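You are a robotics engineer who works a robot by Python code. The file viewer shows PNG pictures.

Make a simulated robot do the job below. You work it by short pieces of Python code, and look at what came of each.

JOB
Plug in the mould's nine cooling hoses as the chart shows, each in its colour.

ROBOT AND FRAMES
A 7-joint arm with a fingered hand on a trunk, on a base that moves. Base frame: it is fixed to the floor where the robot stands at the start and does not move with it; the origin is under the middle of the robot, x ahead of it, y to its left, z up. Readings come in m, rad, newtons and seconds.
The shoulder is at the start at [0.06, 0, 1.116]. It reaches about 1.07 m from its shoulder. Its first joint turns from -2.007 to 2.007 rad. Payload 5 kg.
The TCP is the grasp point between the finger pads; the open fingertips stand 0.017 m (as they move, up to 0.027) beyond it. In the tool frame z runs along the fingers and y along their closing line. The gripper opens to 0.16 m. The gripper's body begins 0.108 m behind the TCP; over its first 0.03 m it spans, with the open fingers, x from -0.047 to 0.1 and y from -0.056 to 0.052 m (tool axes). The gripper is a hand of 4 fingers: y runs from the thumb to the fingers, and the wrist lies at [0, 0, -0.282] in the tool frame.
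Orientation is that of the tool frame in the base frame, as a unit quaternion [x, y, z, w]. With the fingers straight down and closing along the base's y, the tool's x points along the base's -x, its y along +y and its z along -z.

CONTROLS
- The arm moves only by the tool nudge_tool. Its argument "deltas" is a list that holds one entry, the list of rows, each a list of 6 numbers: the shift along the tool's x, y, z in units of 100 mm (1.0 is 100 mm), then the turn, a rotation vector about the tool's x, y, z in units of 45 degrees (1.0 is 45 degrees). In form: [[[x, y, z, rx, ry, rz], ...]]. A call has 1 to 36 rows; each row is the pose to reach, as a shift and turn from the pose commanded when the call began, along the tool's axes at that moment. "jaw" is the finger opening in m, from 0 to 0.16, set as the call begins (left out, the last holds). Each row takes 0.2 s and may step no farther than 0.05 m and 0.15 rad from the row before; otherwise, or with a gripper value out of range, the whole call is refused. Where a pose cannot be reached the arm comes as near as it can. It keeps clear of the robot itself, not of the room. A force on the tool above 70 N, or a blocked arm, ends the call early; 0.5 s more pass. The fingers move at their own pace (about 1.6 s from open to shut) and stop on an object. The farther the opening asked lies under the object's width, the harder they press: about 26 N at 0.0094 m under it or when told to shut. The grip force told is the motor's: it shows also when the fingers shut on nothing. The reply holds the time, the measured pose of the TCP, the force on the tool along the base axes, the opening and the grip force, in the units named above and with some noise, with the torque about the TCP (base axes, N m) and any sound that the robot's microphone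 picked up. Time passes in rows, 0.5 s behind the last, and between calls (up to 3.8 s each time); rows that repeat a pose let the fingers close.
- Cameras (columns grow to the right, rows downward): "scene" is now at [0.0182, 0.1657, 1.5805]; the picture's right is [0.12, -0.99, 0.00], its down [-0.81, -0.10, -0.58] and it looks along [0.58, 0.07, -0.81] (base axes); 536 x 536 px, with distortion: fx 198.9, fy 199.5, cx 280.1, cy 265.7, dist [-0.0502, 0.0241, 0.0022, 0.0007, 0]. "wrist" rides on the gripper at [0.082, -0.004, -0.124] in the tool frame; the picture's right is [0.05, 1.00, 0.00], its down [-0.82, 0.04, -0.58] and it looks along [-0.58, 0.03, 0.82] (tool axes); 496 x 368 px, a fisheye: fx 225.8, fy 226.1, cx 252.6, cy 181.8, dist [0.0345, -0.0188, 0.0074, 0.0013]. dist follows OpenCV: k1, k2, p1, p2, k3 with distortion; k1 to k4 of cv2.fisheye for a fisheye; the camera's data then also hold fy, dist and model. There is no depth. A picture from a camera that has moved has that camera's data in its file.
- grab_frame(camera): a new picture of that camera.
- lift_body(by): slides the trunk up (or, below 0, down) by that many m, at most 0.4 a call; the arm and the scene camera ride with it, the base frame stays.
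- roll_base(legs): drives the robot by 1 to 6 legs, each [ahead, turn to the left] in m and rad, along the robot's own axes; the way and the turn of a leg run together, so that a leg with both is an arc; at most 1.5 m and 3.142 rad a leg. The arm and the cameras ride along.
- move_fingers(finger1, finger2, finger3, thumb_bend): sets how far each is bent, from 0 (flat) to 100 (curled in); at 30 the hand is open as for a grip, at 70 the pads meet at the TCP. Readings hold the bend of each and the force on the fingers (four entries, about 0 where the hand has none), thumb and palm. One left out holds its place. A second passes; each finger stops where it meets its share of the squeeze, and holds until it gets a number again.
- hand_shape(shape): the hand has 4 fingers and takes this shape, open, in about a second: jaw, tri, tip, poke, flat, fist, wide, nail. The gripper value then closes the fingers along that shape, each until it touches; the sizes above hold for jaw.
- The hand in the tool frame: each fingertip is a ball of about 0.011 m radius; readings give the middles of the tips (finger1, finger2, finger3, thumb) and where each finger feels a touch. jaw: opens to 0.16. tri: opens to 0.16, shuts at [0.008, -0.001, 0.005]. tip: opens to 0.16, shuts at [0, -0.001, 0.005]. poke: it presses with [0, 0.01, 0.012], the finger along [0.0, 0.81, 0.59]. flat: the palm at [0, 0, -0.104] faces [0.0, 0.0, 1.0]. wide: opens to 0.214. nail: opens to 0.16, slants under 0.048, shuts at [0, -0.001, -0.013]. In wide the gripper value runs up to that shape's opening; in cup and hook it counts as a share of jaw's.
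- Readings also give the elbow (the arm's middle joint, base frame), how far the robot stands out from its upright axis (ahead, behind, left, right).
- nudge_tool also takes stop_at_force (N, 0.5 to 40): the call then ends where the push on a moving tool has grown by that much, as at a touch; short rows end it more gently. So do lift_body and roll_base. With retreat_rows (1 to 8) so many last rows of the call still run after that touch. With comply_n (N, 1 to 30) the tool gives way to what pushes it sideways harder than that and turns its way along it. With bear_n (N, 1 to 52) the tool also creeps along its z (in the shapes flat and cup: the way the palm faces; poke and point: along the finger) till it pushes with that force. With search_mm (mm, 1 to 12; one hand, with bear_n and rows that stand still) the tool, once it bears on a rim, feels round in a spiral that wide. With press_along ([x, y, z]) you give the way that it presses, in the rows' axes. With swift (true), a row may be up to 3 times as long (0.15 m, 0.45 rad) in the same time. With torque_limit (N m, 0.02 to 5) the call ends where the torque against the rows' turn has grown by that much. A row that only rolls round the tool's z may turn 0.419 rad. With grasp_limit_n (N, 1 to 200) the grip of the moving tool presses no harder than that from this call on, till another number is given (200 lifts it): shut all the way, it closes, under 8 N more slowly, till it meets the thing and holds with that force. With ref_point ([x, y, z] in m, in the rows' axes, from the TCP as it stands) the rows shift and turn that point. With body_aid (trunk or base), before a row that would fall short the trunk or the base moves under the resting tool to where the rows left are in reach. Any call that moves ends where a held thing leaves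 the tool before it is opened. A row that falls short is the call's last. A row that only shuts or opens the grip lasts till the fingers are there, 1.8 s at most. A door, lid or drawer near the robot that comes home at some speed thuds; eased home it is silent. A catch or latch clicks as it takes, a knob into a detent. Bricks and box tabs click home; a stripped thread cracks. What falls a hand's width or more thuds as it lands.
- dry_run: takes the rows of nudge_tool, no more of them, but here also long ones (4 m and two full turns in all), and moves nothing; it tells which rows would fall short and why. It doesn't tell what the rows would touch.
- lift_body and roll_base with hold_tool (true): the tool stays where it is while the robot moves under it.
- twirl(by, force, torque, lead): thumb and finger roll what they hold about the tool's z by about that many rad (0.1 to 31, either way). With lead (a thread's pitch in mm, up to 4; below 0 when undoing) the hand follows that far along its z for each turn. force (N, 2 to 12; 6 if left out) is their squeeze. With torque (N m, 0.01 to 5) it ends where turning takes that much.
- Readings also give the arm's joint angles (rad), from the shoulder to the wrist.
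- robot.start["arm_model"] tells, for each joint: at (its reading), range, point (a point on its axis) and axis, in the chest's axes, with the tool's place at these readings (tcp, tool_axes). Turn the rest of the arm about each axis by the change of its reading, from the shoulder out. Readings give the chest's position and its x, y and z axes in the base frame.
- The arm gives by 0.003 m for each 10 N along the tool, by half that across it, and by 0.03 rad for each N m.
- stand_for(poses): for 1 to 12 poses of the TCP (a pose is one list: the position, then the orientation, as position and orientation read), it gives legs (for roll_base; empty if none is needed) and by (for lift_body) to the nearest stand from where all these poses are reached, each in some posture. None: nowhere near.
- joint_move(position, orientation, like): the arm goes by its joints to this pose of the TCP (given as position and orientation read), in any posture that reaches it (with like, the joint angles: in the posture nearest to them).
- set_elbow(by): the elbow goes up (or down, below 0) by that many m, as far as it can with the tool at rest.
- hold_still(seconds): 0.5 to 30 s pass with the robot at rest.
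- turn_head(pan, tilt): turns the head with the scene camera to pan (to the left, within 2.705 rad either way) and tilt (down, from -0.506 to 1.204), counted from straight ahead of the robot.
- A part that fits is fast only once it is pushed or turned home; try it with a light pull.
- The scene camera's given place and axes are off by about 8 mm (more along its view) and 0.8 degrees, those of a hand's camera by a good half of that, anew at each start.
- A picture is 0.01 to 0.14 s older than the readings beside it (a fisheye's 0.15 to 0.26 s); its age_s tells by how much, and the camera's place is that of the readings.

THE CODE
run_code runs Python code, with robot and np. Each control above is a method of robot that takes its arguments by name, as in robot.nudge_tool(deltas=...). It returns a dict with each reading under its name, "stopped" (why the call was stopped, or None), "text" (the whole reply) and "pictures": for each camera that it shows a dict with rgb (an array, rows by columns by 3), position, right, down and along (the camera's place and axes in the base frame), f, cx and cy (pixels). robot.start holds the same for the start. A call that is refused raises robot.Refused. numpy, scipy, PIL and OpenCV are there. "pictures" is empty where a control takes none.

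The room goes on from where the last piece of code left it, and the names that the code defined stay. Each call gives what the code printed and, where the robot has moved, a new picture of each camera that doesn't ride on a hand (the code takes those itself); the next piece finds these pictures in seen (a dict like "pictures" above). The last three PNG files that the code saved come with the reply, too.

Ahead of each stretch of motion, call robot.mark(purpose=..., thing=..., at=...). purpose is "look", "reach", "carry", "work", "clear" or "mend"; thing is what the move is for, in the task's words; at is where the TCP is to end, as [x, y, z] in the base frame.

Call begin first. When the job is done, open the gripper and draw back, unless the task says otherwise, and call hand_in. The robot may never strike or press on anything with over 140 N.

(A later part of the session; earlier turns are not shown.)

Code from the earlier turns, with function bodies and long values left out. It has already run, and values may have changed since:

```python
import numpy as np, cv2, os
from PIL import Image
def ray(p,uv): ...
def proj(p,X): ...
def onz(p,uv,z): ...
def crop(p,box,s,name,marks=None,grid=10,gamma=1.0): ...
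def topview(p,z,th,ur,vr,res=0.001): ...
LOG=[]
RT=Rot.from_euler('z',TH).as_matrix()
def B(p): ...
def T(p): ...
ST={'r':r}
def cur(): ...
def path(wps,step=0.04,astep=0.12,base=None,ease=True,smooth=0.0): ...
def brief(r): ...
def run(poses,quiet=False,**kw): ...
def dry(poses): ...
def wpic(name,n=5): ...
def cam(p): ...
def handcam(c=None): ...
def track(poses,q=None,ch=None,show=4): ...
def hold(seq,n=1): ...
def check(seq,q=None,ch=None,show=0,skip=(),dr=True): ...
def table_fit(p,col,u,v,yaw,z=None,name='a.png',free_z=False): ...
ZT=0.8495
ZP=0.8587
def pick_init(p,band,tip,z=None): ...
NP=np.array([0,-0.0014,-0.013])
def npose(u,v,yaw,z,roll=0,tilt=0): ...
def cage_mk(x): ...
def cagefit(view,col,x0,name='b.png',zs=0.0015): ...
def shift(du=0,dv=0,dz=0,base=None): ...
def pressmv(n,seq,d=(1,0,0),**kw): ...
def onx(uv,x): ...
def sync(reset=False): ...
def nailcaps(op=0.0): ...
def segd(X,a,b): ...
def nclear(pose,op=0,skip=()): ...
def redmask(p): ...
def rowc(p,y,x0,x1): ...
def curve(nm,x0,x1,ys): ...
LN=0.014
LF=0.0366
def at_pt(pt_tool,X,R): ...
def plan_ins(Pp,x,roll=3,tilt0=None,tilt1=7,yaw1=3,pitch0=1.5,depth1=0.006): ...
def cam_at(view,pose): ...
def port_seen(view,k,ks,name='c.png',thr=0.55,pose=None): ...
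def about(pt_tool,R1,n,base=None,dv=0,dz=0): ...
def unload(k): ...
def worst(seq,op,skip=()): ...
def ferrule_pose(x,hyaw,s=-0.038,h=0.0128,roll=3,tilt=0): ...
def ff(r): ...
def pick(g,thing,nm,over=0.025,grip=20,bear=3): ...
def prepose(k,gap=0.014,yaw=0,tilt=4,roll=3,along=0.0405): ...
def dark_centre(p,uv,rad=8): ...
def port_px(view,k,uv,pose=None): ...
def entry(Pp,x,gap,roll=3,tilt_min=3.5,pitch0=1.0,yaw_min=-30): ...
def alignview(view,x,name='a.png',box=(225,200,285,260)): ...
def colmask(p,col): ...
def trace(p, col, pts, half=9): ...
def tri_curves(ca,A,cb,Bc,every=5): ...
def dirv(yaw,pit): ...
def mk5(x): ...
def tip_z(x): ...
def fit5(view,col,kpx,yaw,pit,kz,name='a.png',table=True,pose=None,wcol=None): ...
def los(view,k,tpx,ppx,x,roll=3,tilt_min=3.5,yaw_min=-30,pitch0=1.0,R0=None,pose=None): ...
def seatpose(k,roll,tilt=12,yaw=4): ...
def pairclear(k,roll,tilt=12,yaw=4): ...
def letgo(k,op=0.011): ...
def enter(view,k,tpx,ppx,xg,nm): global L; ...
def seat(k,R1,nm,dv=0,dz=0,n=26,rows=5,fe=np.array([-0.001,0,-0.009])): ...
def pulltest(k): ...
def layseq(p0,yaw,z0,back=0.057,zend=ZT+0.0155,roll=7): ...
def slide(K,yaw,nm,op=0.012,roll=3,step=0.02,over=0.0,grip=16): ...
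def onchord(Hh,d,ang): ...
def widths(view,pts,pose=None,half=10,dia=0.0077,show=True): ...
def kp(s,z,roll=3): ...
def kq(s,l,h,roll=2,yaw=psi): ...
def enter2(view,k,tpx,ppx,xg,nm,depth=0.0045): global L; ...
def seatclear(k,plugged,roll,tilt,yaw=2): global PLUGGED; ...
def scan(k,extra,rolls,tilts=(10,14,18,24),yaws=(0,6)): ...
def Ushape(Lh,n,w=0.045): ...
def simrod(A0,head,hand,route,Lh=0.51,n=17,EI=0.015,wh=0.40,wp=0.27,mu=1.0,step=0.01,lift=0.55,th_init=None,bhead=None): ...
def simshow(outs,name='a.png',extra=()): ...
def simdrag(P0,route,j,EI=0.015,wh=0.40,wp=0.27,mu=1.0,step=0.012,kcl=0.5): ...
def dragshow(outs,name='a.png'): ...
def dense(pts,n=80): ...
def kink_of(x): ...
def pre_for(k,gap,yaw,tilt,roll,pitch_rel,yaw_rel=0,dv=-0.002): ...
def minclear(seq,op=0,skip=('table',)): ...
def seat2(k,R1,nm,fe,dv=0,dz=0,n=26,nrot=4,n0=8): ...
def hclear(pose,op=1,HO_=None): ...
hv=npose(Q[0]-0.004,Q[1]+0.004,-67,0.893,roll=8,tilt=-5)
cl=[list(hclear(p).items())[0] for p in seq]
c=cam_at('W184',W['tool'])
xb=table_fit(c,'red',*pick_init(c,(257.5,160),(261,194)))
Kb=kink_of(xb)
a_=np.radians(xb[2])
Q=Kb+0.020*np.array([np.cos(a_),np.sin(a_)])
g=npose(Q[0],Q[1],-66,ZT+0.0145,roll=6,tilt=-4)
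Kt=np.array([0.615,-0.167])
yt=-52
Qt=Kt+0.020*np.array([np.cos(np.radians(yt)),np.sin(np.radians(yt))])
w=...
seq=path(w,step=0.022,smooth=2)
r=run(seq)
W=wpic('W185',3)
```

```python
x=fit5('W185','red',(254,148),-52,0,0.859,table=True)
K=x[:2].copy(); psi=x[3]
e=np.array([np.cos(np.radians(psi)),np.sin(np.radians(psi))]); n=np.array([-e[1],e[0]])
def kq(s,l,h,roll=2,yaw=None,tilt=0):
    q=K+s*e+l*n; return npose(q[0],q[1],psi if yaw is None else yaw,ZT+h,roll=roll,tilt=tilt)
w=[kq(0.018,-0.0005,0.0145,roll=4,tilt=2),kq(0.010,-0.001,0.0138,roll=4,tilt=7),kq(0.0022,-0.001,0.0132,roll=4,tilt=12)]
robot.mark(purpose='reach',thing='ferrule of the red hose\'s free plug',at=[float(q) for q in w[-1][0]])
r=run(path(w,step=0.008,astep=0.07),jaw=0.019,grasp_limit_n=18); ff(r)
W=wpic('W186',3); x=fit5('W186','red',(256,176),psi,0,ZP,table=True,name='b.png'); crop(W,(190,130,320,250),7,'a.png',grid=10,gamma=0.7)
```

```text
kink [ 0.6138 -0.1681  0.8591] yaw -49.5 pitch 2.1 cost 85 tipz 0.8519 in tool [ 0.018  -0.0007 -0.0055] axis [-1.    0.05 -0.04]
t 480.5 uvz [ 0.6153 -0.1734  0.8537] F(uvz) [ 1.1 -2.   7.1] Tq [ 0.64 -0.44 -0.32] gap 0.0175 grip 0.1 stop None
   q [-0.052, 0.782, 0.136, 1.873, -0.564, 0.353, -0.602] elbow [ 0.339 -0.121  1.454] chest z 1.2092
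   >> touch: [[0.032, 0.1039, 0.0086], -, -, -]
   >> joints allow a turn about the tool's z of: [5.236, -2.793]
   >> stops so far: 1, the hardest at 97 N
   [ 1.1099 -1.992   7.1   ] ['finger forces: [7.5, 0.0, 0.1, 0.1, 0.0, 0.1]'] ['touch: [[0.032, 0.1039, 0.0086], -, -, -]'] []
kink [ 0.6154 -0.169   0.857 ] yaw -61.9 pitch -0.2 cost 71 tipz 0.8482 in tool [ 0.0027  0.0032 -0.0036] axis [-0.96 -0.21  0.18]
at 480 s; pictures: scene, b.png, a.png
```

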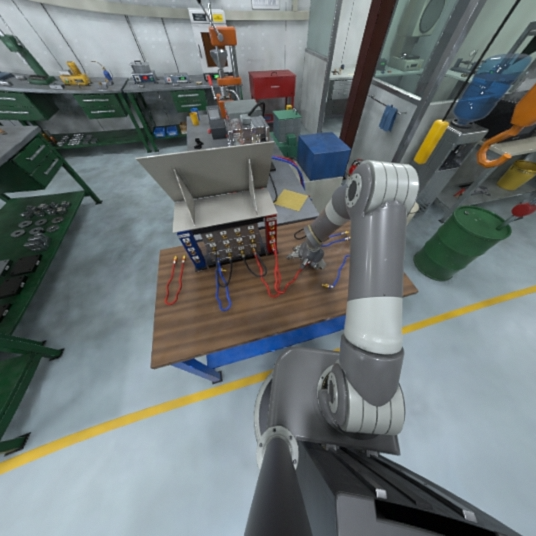

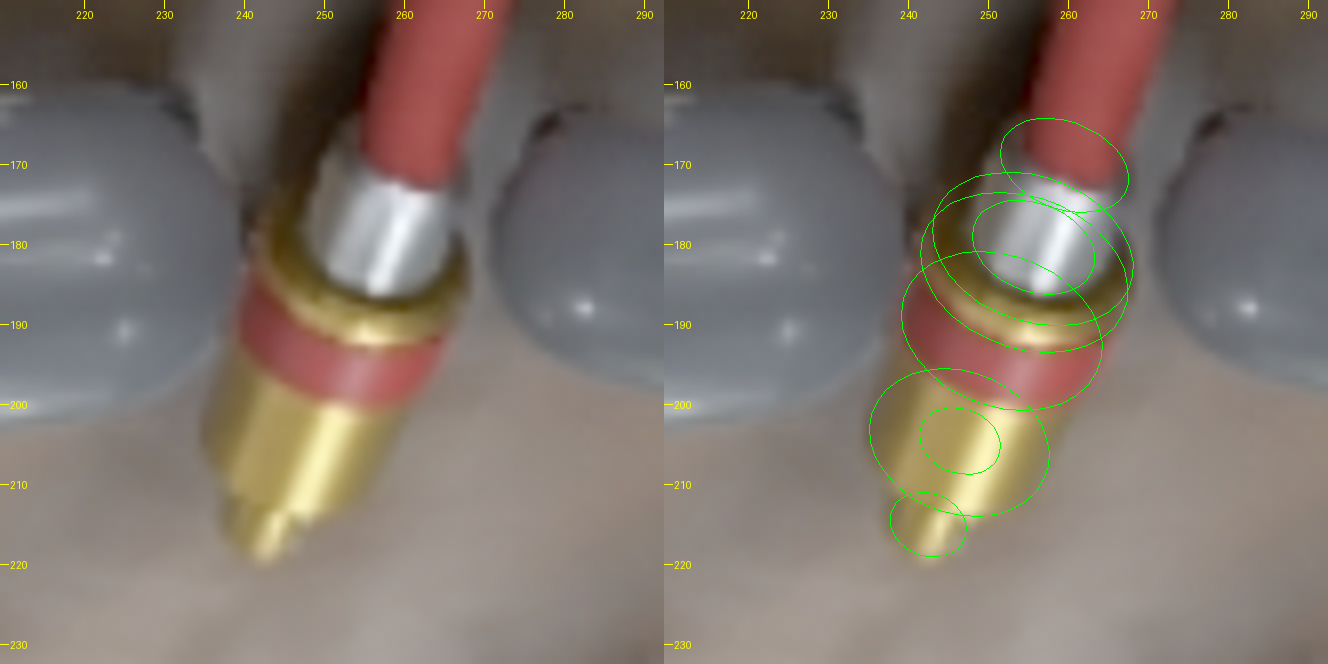

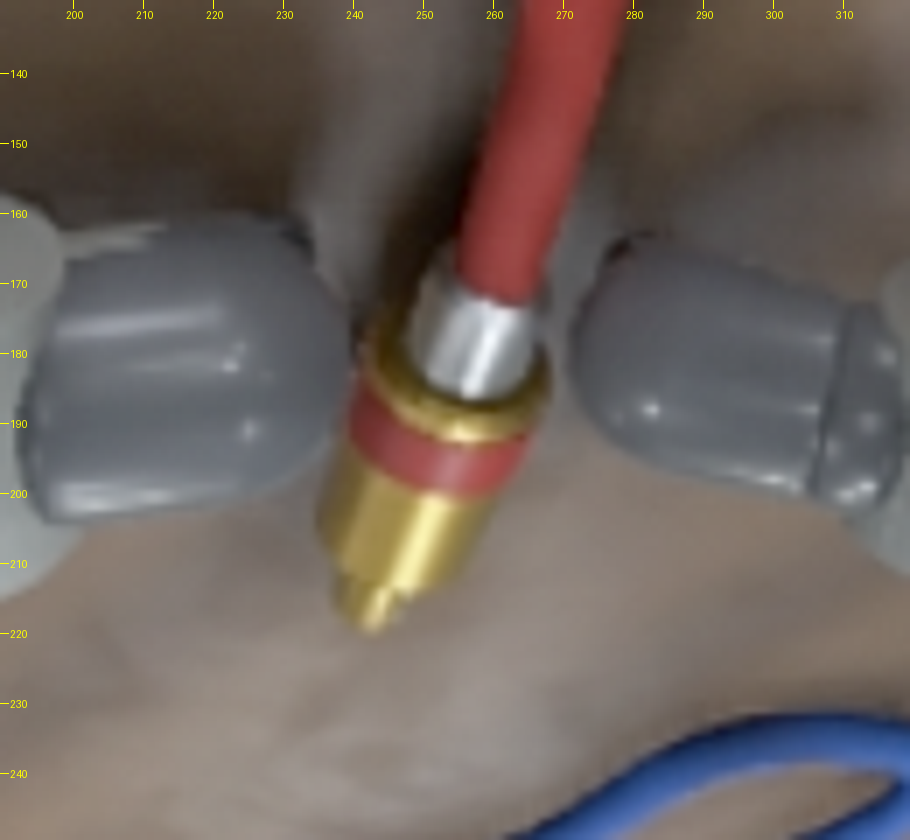

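```python
K=x[:2].copy(); psi=-59
e=np.array([np.cos(np.radians(psi)),np.sin(np.radians(psi))]); n=np.array([-e[1],e[0]])
g=kq(0.0015,-0.0015,0.013,roll=8,tilt=10)
r=run(hold(path([g],step=0.004,astep=0.06))); ff(r); print(r['bend'])
W=wpic('W187',3); x=fit5('W187','red',(256,176),psi,0,ZP,table=True,name='b.png'); crop(W,(190,130,320,250),7,'a.png',grid=10,gamma=0.7)
```

```text
t 482.2 uvz [ 0.6148 -0.1716  0.8527] F(uvz) [-1.   1.4  3.2] Tq [ 0.31 -0.22  0.17] gap 0.0177 grip 0.0 stop None
   q [-0.026, 0.784, 0.148, 1.881, -0.489, 0.325, -0.517] elbow [ 0.339 -0.13   1.456] chest z 1.2092
   >> touch: [[0.0321, 0.0953, 0.0118], -, -, -]
   >> joints allow a turn about the tool's z of: [5.061, -2.967]
   >> stops so far: 1, the hardest at 97 N
   [-1.0291  1.4146  3.2   ] ['finger forces: [3.9, 0.2, 0.1, 0.1, 0.0, 0.0]'] ['touch: [[0.0321, 0.0953, 0.0118], -, -, -]'] []
[26.0, 71.0, 18.0, 56.0]
kink [ 0.6189 -0.1694  0.8577] yaw -58.5 pitch -0.8 cost 46 tipz 0.8486 in tool [-0.001   0.0053 -0.0042] axis [-0.98  0.    0.18]
at 482 s; pictures: scene, b.png, a.png
```

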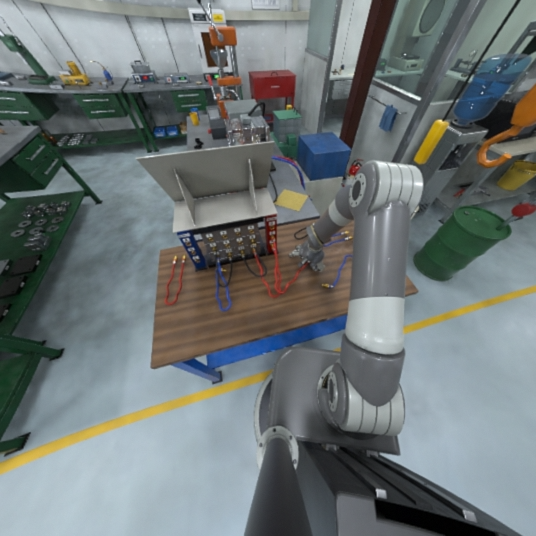

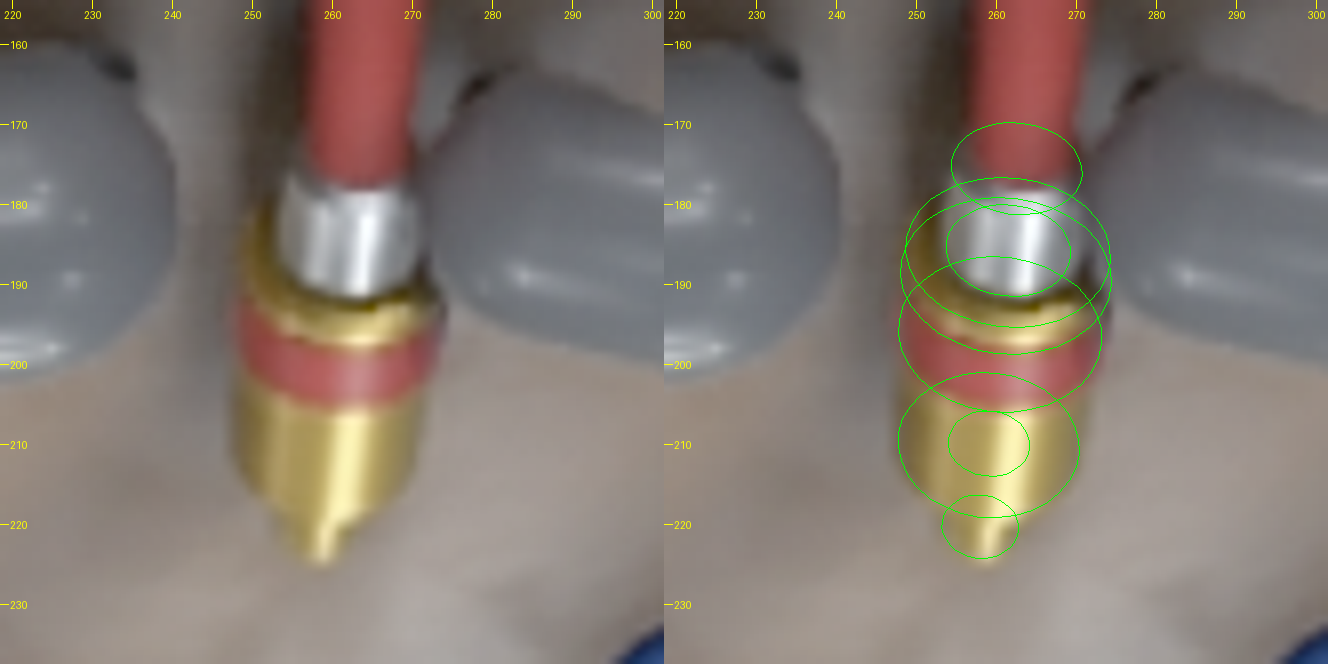

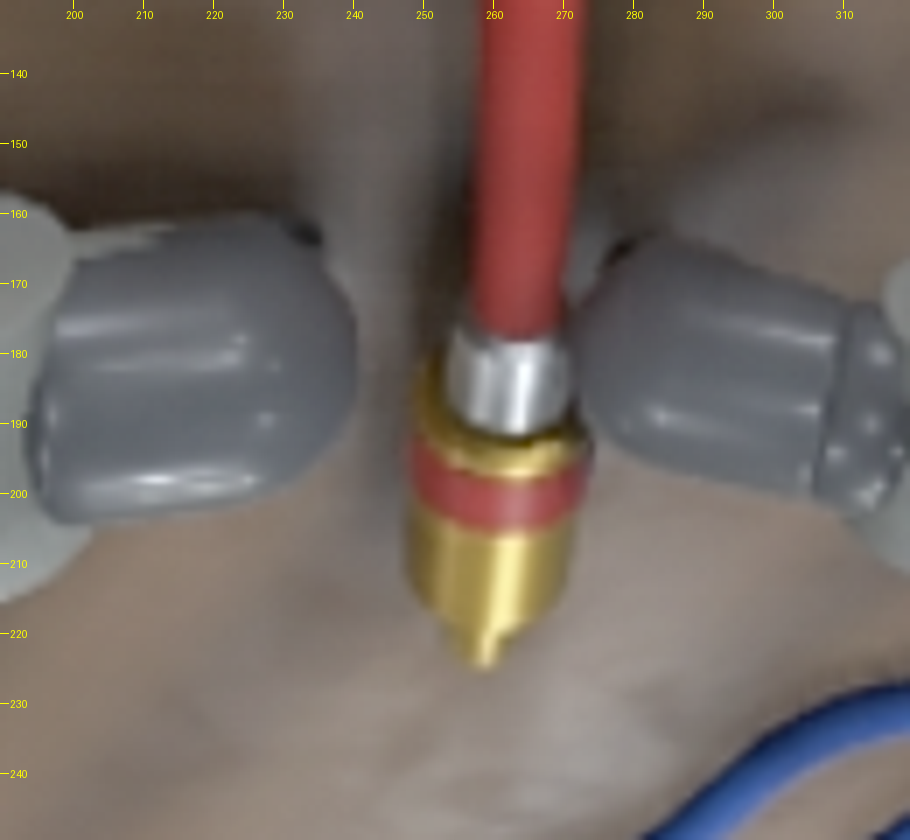

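```python
r=robot.move_fingers(finger1=0,finger3=0); ST['r']=r; LOG.append(r['text']); brief(r); ff(r); print(r['bend'])
g=kq(0.0022,0.0008,0.0128,roll=5,tilt=10)
r=run(hold(path([g],step=0.004,astep=0.06))); ff(r); print(r['bend'])
W=wpic('W188',3); x=fit5('W188','red',(260,178),psi,0,ZP,table=True,name='b.png'); crop(W,(190,130,320,250),7,'a.png',grid=10,gamma=0.7)
```

```text
t 483.5 uvz [ 0.6159 -0.1728  0.8521] F(uvz) [-0.8 -0.3  2.1] Tq [-0.03  0.    0.02] gap 0.1364 grip 0.2 stop None
   q [-0.045, 0.787, 0.133, 1.873, -0.492, 0.339, -0.508] elbow [ 0.339 -0.126  1.454] chest z 1.2091
   >> touch: [-, -, -, [0.008, -0.0229, -0.0027]]
   >> stops so far: 1, the hardest at 97 N
   [-0.0113 -0.5384  1.3   ] ['finger forces: [0.1, 0.0, 0.0, 0.0, 1.2, 0.0]'] ['touch: [-, -, -, [0.008, -0.0229, -0.0027]]'] []
[0.0, 71.0, 20.0, 56.0]
t 484.8 uvz [ 0.6176 -0.1717  0.8501] F(uvz) [-1.   0.4  0.6] Tq [-0.05  0.02  0.03] gap 0.1365 grip 0.6 stop None
   q [-0.086, 0.799, 0.108, 1.836, -0.511, 0.407, -0.51] elbow [ 0.346 -0.115  1.449] chest z 1.2091
   >> joints allow a turn about the tool's z of: [5.061, -2.967]
   >> stops so far: 1, the hardest at 97 N
   [-1.0126  0.4298  0.6   ] ['finger forces: [0.0, 0.0, 0.0, 0.1, 0.3, 0.0]'] [] []
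[0.0, 71.0, 19.0, 56.0]
kink [ 0.6179 -0.1675  0.8588] yaw -59.4 pitch -1.8 cost 69 tipz 0.8490 in tool [ 0.0019  0.0031 -0.0089] axis [-0.98 -0.01  0.2 ]
at 485 s; pictures: scene, b.png, a.png
```

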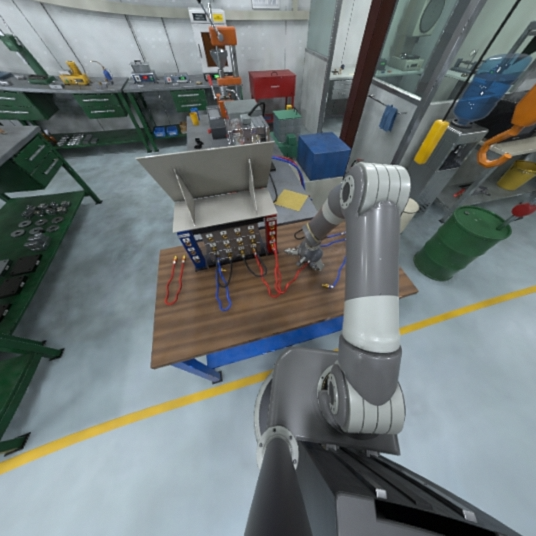

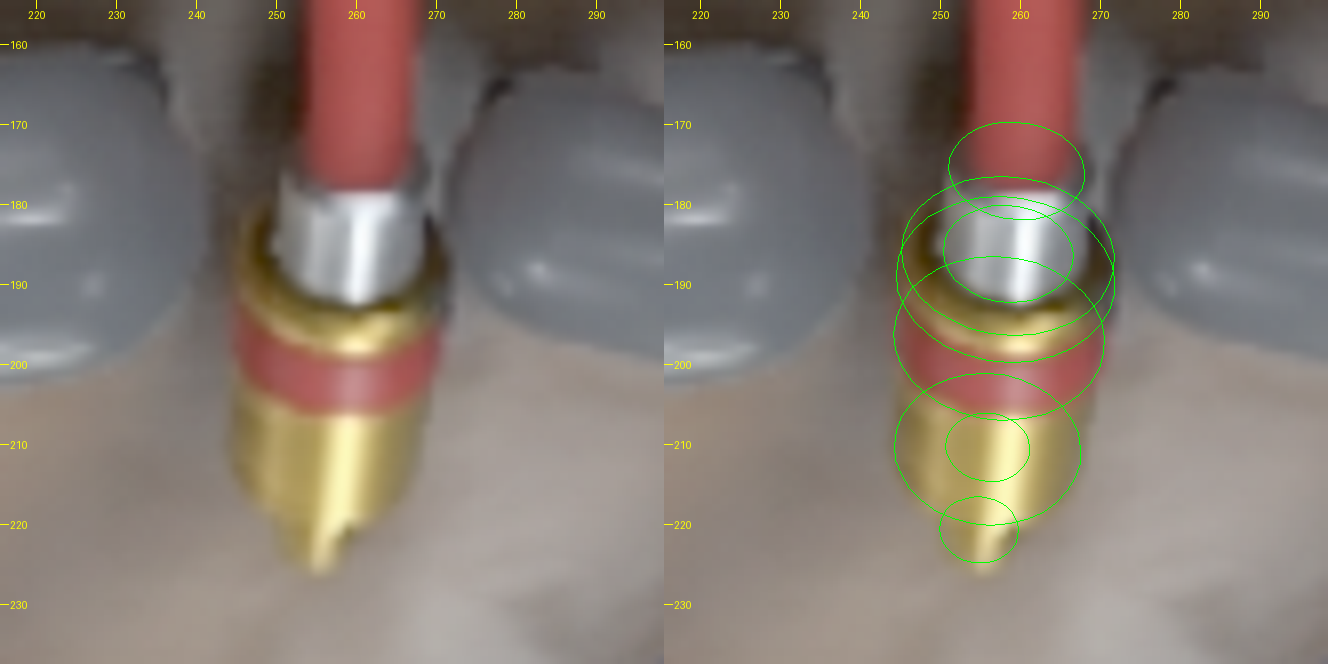

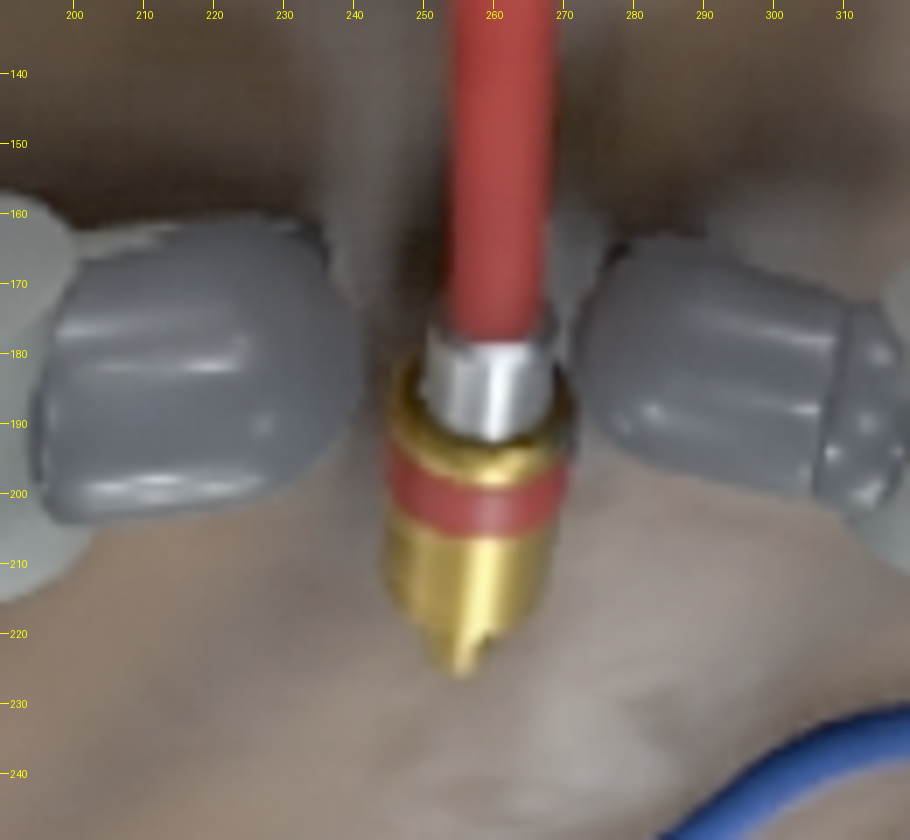

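```python
g=ST['cmd']
r=run([g,g],jaw=0.0,grasp_limit_n=18); ff(r); print(r['bend'],r['shape'])
W=wpic('W189',2); crop(W,(190,130,320,250),7,'a.png',grid=10,gamma=0.7)
```

```text
t 486.4 uvz [ 0.618  -0.1724  0.8506] F(uvz) [0.4 0.1 1.1] Tq [ 0.22 -0.25 -0.07] gap 0.0035 grip 18.6 stop None
   q [-0.089, 0.796, 0.105, 1.841, -0.511, 0.396, -0.503] elbow [ 0.344 -0.117  1.451] chest z 1.2092
   >> touch: [[0.0323, 0.1087, 0.0059], [0.0004, 0.0047, -0.0103], -, [-0.0002, -0.0074, -0.009]]
   >> joints allow a turn about the tool's z of: [5.061, -2.967]
   >> stops so far: 1, the hardest at 97 N
   [ 1.8662 -0.4662  2.2   ] ['finger forces: [3.2, 12.4, 0.0, 0.0, 12.3, 0.1]'] ['touch: [[0.0323, 0.1087, 0.0059], [0.0004, 0.0047, -0.0103], -, [-0.0002, -0.0074, -0.009]]'] []
[13.0, 74.0, 18.0, 59.0] nail
at 486 s; pictures: scene, a.png
```

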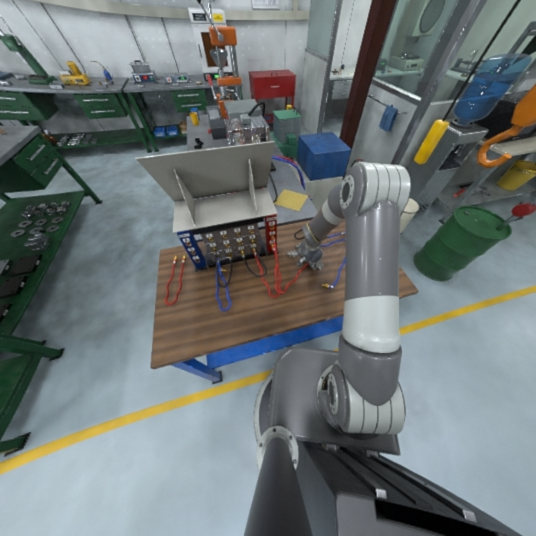

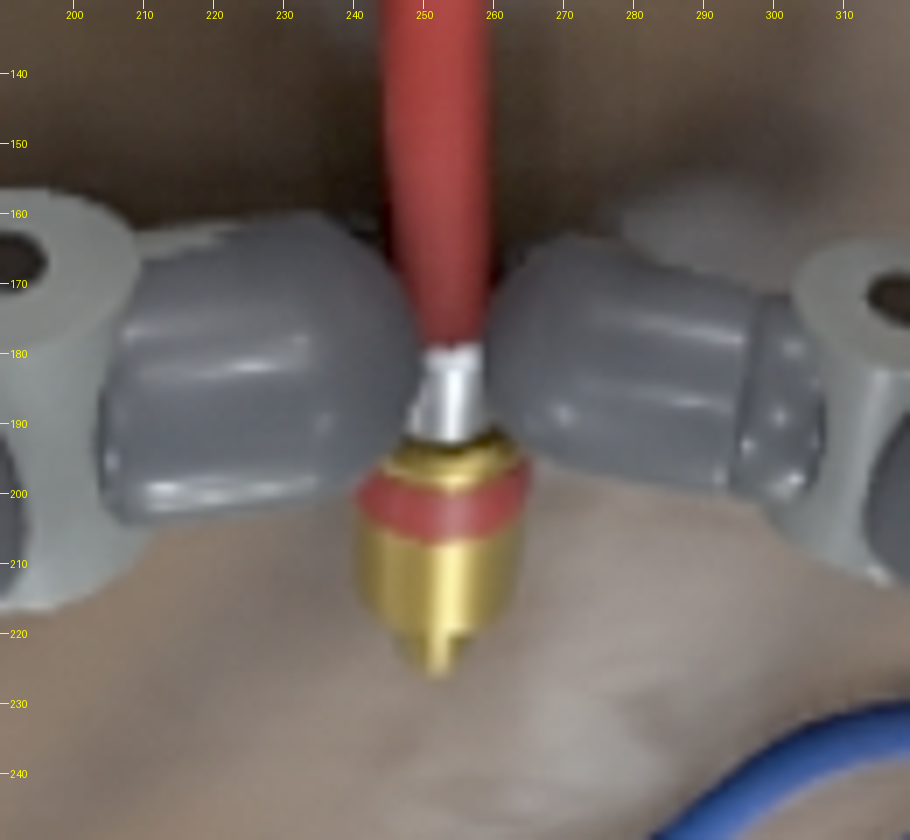

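```python
pre=pre_for('4',0.02,0,14,3,12)
w=[npose(0.615,-0.167,-55,0.90,roll=6,tilt=10),npose(0.618,-0.155,-22,0.985,roll=6,tilt=13),npose(0.635,-0.07,-3,1.04,roll=4,tilt=14),npose(0.65,0.04,0,1.042,roll=3,tilt=14),pre]
seq=path(w,step=0.028,astep=0.14,smooth=2.5)
cl=[list(hclear(p,0).items())[0] for p in seq]; print([q[1][0] for q in cl])
if min(q[1][0] for q in cl)>0.008 and check(seq):
    robot.mark(purpose='carry',thing='red hose, second plug, to port 4',at=[float(q) for q in pre[0]])
    r=run(seq,grasp_limit_n=12); ff(r); print(r['bend'])
    W=wpic('W190',3)
    crop(W,(205,165,295,270),10,'a.png',grid=5,gamma=0.6)
```

```text
[0.0559, 0.0548, 0.0476, 0.0425, 0.03, 0.0284, 0.0323, 0.0267, 0.0392, 0.0505, 0.0488, 0.0465, 0.044, 0.0415, 0.0379, 0.0333, 0.0315]
rows 17 ik err 0.000 limit margin 0.66 max dq 0.15 min clear (-0.0093, 'table', 'th') row 0 end (0.0283, 'top', 'f3') q [-0.11  0.59  0.6   1.77 -0.72  0.78 -1.2 ] elbow [ 0.29 -0.07  1.51]
  dry: every row is in reach
t 490.3 uvz [0.6604 0.0833 1.0253] F(uvz) [-0.4 -0.8 -0.3] Tq [ 0.02 -0.03 -0.04] gap 0.0022 grip 5.2 stop None
   q [-0.115, 0.586, 0.592, 1.775, -0.709, 0.778, -1.21] elbow [ 0.294 -0.071  1.512] chest z 1.2091
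   >> touch: [-, [-0.001, 0.0038, -0.008], -, [-0.0022, -0.0067, -0.0085]]
   >> joints allow a turn about the tool's z of: [5.934, -1.92]
   >> stops so far: 1, the hardest at 97 N
   [-0.3517 -0.8285 -0.3   ] ['finger forces: [0.1, 5.7, 0.0, 0.0, 5.8, 0.0]'] ['touch: [-, [-0.001, 0.0038, -0.008], -, [-0.0022, -0.0067, -0.0085]]'] []
[15.0, 74.0, 26.0, 60.0]
at 490 s; pictures: scene, a.png
```

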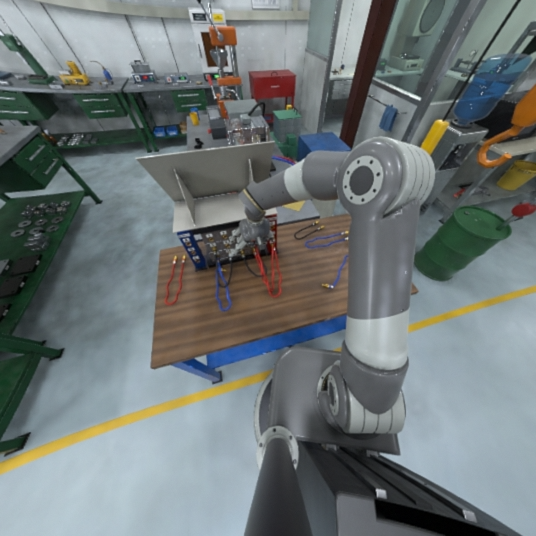

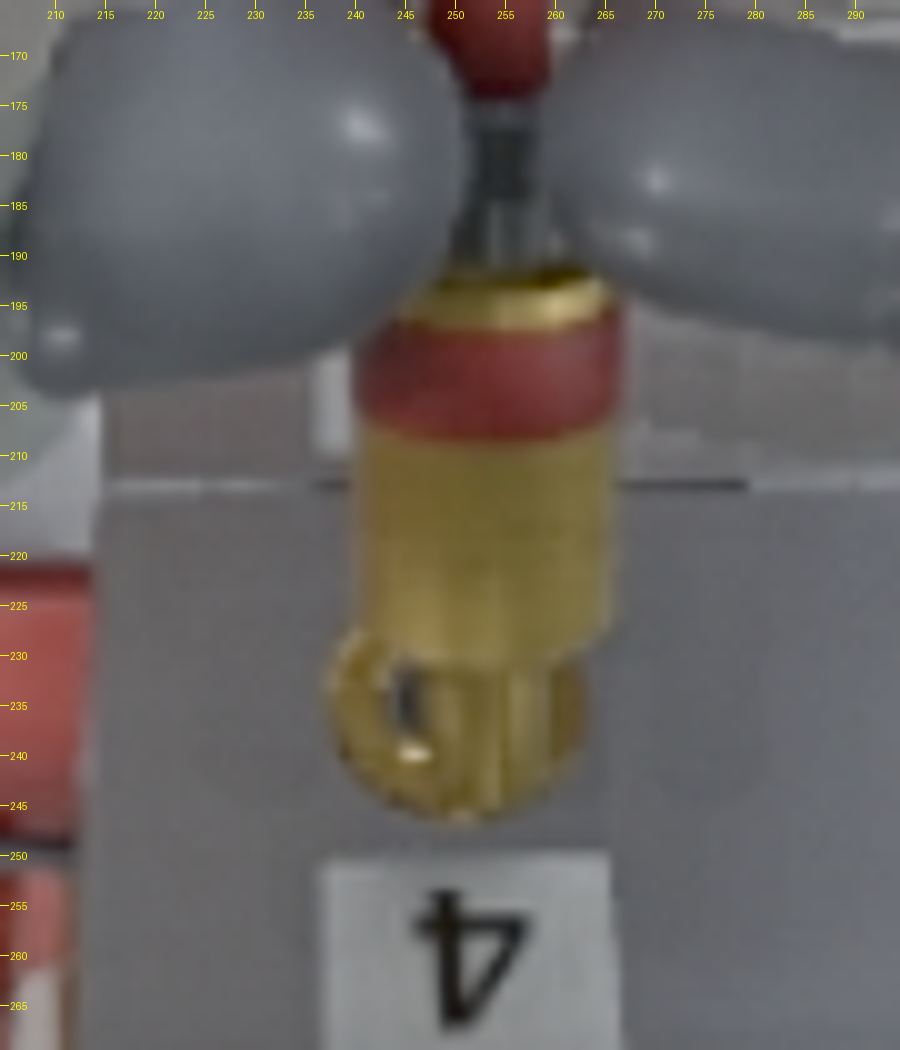

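```python
xg=cagefit('W190','red',[-0.001,-0.006,0.037,-10,2])
c_,a_=cage_mk(xg); print('tip px',proj(handcam(),(c_+LN*a_)[None]),'kink',c_-LF*a_)
W=wpic('W190',8); crop(W,(230,215,275,255),20,'a.png',grid=2,gamma=0.55)
p_,R_=cur(); print('tip',T(p_+R_@(c_+LN*a_)),'dir',RT.T@R_@a_)
```

```text
cage: y -0.0006 z -0.0045 along 0.0370 pitch -20.2 yaw 1.2 cost 136
tip px [[252.1454 243.817 ]] kink [-0.0003 -0.0006 -0.0046]
tip [0.7016 0.0819 1.0581] dir [ 0.8294 -0.0122  0.5586]
at 490 s; pictures: b.png, a.png
```

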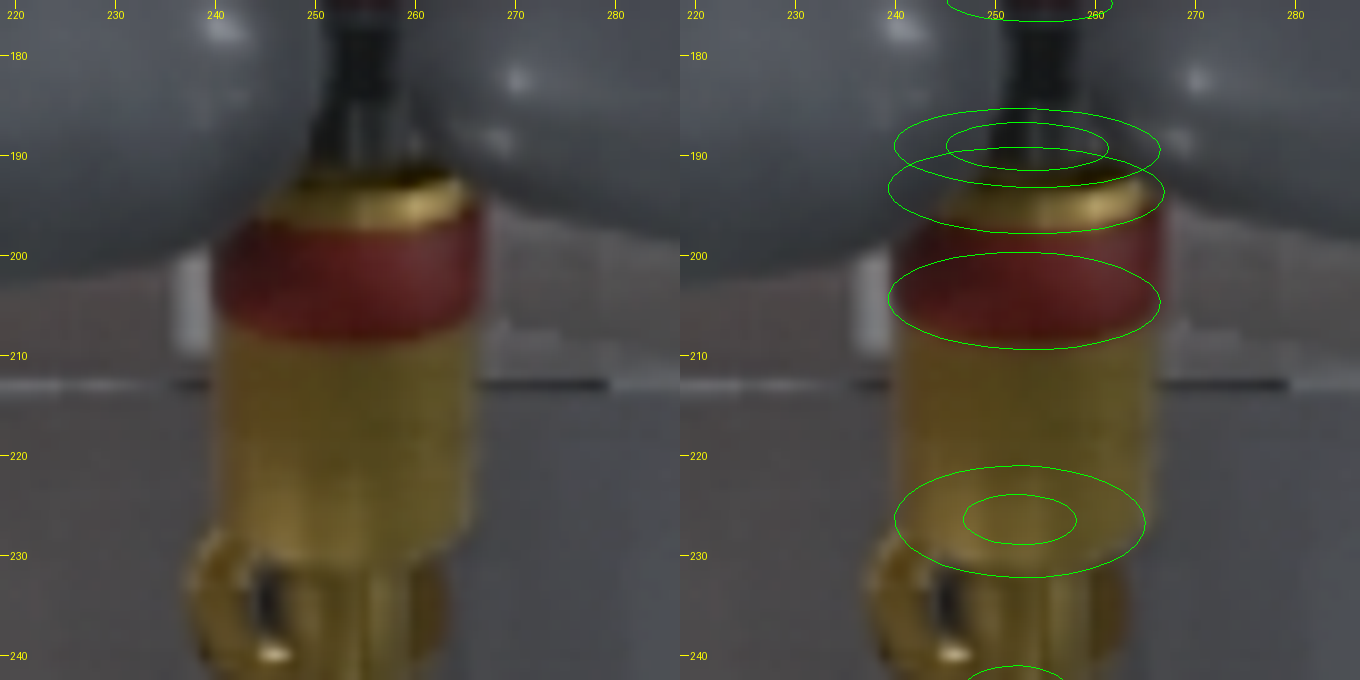

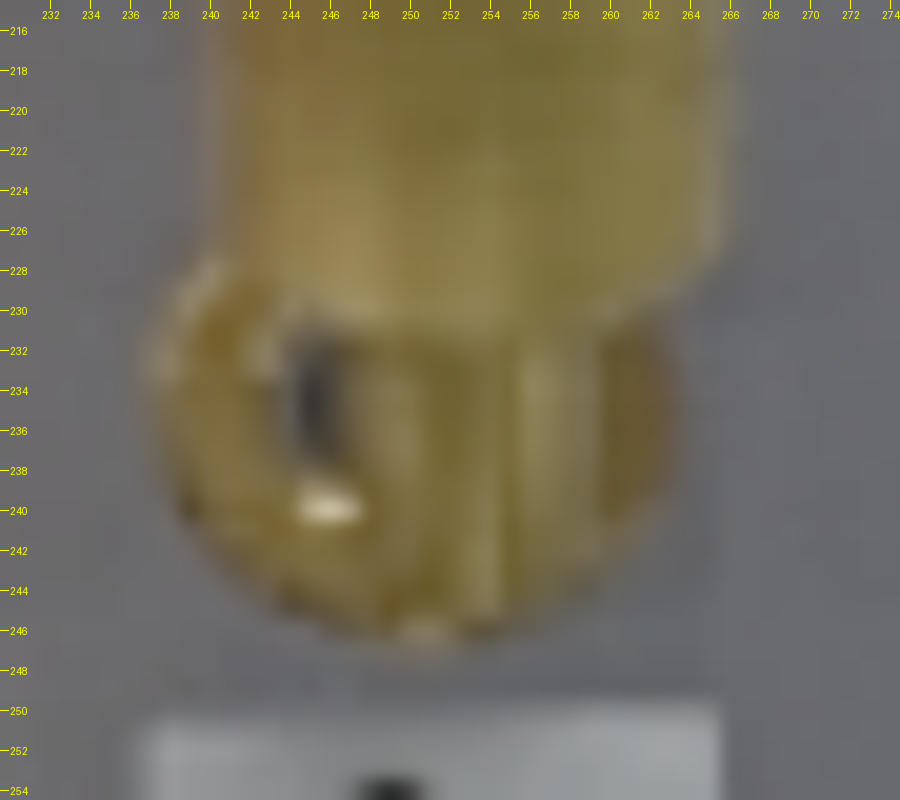

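```python
import inspect
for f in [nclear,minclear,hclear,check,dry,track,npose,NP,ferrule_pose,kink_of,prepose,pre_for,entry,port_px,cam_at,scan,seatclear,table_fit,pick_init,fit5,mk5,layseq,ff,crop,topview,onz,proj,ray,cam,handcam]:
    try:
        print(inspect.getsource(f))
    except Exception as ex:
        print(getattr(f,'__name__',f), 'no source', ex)
W=wpic('W191',3); crop(W,(170,120,330,280),6,'a.png',grid=10,gamma=0.6)
Image.fromarray(W['rgb']).resize((992,736),Image.LANCZOS).save('b.png')
```

```text
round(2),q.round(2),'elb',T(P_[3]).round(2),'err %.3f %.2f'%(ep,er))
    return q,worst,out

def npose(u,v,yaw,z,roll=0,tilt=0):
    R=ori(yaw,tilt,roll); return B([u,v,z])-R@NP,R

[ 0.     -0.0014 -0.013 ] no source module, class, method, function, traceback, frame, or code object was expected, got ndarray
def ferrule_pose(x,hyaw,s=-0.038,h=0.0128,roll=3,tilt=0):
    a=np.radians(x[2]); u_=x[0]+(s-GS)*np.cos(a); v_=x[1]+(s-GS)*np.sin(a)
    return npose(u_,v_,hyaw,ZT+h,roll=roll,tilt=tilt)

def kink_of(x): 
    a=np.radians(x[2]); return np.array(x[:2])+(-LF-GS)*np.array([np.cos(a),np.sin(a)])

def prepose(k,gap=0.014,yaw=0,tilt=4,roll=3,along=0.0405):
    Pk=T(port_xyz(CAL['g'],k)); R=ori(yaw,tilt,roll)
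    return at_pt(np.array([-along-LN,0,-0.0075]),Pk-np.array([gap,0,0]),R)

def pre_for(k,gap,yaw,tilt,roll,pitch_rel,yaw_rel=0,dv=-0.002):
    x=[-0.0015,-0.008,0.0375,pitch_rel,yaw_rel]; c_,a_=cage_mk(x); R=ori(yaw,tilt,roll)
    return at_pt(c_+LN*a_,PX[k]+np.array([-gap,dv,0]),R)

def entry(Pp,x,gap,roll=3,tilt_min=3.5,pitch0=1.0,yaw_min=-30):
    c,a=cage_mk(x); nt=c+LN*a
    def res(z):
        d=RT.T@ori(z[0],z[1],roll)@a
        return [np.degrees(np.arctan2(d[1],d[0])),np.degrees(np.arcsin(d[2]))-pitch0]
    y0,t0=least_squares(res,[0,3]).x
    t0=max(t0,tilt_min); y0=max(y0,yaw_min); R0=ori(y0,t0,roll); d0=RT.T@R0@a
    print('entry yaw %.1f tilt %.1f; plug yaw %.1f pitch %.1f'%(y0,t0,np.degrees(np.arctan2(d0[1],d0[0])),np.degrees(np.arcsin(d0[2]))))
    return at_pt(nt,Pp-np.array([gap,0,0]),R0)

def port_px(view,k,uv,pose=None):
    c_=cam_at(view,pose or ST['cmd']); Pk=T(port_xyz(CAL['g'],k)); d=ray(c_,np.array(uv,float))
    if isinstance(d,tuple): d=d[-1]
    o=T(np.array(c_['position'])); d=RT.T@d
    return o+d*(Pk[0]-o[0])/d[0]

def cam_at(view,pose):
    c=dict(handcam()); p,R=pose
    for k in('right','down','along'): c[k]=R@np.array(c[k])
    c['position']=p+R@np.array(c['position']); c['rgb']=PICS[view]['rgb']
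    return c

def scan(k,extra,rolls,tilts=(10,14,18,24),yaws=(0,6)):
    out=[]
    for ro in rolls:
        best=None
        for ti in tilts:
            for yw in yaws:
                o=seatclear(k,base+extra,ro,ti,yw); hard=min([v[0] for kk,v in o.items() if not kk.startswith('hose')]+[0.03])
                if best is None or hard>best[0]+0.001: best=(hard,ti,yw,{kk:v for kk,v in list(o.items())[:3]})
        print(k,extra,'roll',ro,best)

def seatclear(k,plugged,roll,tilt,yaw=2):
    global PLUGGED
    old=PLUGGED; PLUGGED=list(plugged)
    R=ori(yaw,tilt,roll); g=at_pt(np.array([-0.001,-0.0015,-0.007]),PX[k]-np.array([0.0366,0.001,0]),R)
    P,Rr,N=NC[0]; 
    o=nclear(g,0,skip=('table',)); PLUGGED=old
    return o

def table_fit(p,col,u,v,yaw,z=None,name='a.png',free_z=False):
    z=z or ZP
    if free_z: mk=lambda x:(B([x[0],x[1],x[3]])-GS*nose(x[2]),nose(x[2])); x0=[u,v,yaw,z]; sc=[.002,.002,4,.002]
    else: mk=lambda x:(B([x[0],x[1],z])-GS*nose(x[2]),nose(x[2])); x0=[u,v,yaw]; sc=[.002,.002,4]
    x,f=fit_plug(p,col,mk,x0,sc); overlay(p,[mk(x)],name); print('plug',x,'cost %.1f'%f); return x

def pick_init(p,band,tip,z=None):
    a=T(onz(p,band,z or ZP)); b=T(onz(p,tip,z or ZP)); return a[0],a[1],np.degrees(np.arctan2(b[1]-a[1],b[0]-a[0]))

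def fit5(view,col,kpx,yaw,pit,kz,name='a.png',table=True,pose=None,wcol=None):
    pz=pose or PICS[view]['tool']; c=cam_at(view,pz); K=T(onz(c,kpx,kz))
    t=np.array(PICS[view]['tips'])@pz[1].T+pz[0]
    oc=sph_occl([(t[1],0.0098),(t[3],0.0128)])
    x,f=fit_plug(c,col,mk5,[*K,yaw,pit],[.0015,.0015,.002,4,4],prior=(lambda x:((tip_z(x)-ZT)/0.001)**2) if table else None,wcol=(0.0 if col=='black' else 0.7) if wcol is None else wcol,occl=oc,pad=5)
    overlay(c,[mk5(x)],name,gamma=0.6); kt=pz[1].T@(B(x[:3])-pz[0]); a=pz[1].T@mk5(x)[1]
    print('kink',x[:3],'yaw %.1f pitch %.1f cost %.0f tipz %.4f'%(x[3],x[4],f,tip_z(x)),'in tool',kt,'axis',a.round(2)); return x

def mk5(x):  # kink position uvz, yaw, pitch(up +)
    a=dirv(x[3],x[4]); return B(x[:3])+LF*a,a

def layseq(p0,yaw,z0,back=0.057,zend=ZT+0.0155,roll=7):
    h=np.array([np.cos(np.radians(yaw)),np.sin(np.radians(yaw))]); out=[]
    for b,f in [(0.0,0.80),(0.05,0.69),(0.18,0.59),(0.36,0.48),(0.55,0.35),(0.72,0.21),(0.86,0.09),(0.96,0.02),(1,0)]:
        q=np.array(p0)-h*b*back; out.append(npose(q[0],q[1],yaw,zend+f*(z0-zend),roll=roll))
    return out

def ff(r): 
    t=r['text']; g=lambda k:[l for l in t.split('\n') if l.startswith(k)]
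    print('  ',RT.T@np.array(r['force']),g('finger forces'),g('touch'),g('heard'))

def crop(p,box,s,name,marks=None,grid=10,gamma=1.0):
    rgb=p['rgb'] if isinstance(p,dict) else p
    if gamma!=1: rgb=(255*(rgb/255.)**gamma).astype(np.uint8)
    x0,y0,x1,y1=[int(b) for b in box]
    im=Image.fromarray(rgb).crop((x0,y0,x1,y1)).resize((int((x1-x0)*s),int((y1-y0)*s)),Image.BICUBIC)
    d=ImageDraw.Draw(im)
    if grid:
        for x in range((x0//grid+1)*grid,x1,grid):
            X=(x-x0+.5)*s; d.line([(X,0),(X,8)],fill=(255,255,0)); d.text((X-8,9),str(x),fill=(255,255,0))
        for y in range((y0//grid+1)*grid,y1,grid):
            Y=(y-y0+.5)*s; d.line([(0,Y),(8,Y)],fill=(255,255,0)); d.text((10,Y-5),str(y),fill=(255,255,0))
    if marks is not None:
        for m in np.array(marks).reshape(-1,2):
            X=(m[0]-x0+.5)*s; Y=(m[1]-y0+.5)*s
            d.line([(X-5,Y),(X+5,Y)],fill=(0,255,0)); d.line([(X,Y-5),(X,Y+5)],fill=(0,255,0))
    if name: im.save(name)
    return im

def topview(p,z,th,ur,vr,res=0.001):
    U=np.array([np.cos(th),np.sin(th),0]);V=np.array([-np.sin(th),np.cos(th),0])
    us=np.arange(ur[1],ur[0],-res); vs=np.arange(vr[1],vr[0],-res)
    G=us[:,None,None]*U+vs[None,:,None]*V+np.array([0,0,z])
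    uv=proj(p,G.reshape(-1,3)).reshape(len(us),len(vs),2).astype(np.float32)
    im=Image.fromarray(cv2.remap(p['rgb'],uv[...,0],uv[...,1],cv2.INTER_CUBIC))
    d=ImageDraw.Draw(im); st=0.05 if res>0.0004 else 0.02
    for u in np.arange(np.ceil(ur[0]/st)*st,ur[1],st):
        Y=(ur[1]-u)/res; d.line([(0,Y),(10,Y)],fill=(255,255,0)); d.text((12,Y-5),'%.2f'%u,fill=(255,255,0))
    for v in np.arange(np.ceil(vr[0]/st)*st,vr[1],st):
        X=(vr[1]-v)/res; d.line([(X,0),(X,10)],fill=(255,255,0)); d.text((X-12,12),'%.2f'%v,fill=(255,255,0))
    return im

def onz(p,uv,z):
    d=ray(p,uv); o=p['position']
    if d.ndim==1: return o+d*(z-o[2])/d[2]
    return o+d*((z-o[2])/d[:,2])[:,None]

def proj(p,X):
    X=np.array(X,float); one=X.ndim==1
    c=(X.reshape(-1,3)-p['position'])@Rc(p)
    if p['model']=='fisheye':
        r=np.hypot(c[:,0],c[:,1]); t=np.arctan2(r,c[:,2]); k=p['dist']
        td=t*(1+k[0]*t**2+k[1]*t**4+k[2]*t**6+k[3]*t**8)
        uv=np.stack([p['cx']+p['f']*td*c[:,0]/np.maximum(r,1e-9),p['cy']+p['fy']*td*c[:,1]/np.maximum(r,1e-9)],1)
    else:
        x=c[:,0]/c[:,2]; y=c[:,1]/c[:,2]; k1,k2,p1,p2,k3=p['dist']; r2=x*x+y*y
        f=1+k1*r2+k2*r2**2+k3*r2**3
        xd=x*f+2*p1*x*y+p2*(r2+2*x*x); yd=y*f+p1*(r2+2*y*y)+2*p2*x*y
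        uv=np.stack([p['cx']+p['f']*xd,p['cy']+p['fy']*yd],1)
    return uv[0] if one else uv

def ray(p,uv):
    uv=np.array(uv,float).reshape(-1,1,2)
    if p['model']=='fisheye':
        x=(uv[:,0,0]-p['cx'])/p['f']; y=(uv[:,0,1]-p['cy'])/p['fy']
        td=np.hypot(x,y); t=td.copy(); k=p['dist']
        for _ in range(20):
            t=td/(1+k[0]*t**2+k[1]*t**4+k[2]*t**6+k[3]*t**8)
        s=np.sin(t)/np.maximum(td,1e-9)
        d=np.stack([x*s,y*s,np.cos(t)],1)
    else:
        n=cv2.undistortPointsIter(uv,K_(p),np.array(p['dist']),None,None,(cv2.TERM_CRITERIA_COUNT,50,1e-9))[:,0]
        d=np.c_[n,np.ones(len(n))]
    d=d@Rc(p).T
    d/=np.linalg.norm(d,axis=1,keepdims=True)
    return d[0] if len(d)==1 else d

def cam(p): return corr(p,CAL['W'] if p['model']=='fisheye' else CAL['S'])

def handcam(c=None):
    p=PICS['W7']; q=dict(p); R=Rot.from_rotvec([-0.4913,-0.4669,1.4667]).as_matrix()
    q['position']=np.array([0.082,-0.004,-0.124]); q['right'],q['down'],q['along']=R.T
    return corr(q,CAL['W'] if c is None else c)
at 490 s; pictures: a.png, b.png
```

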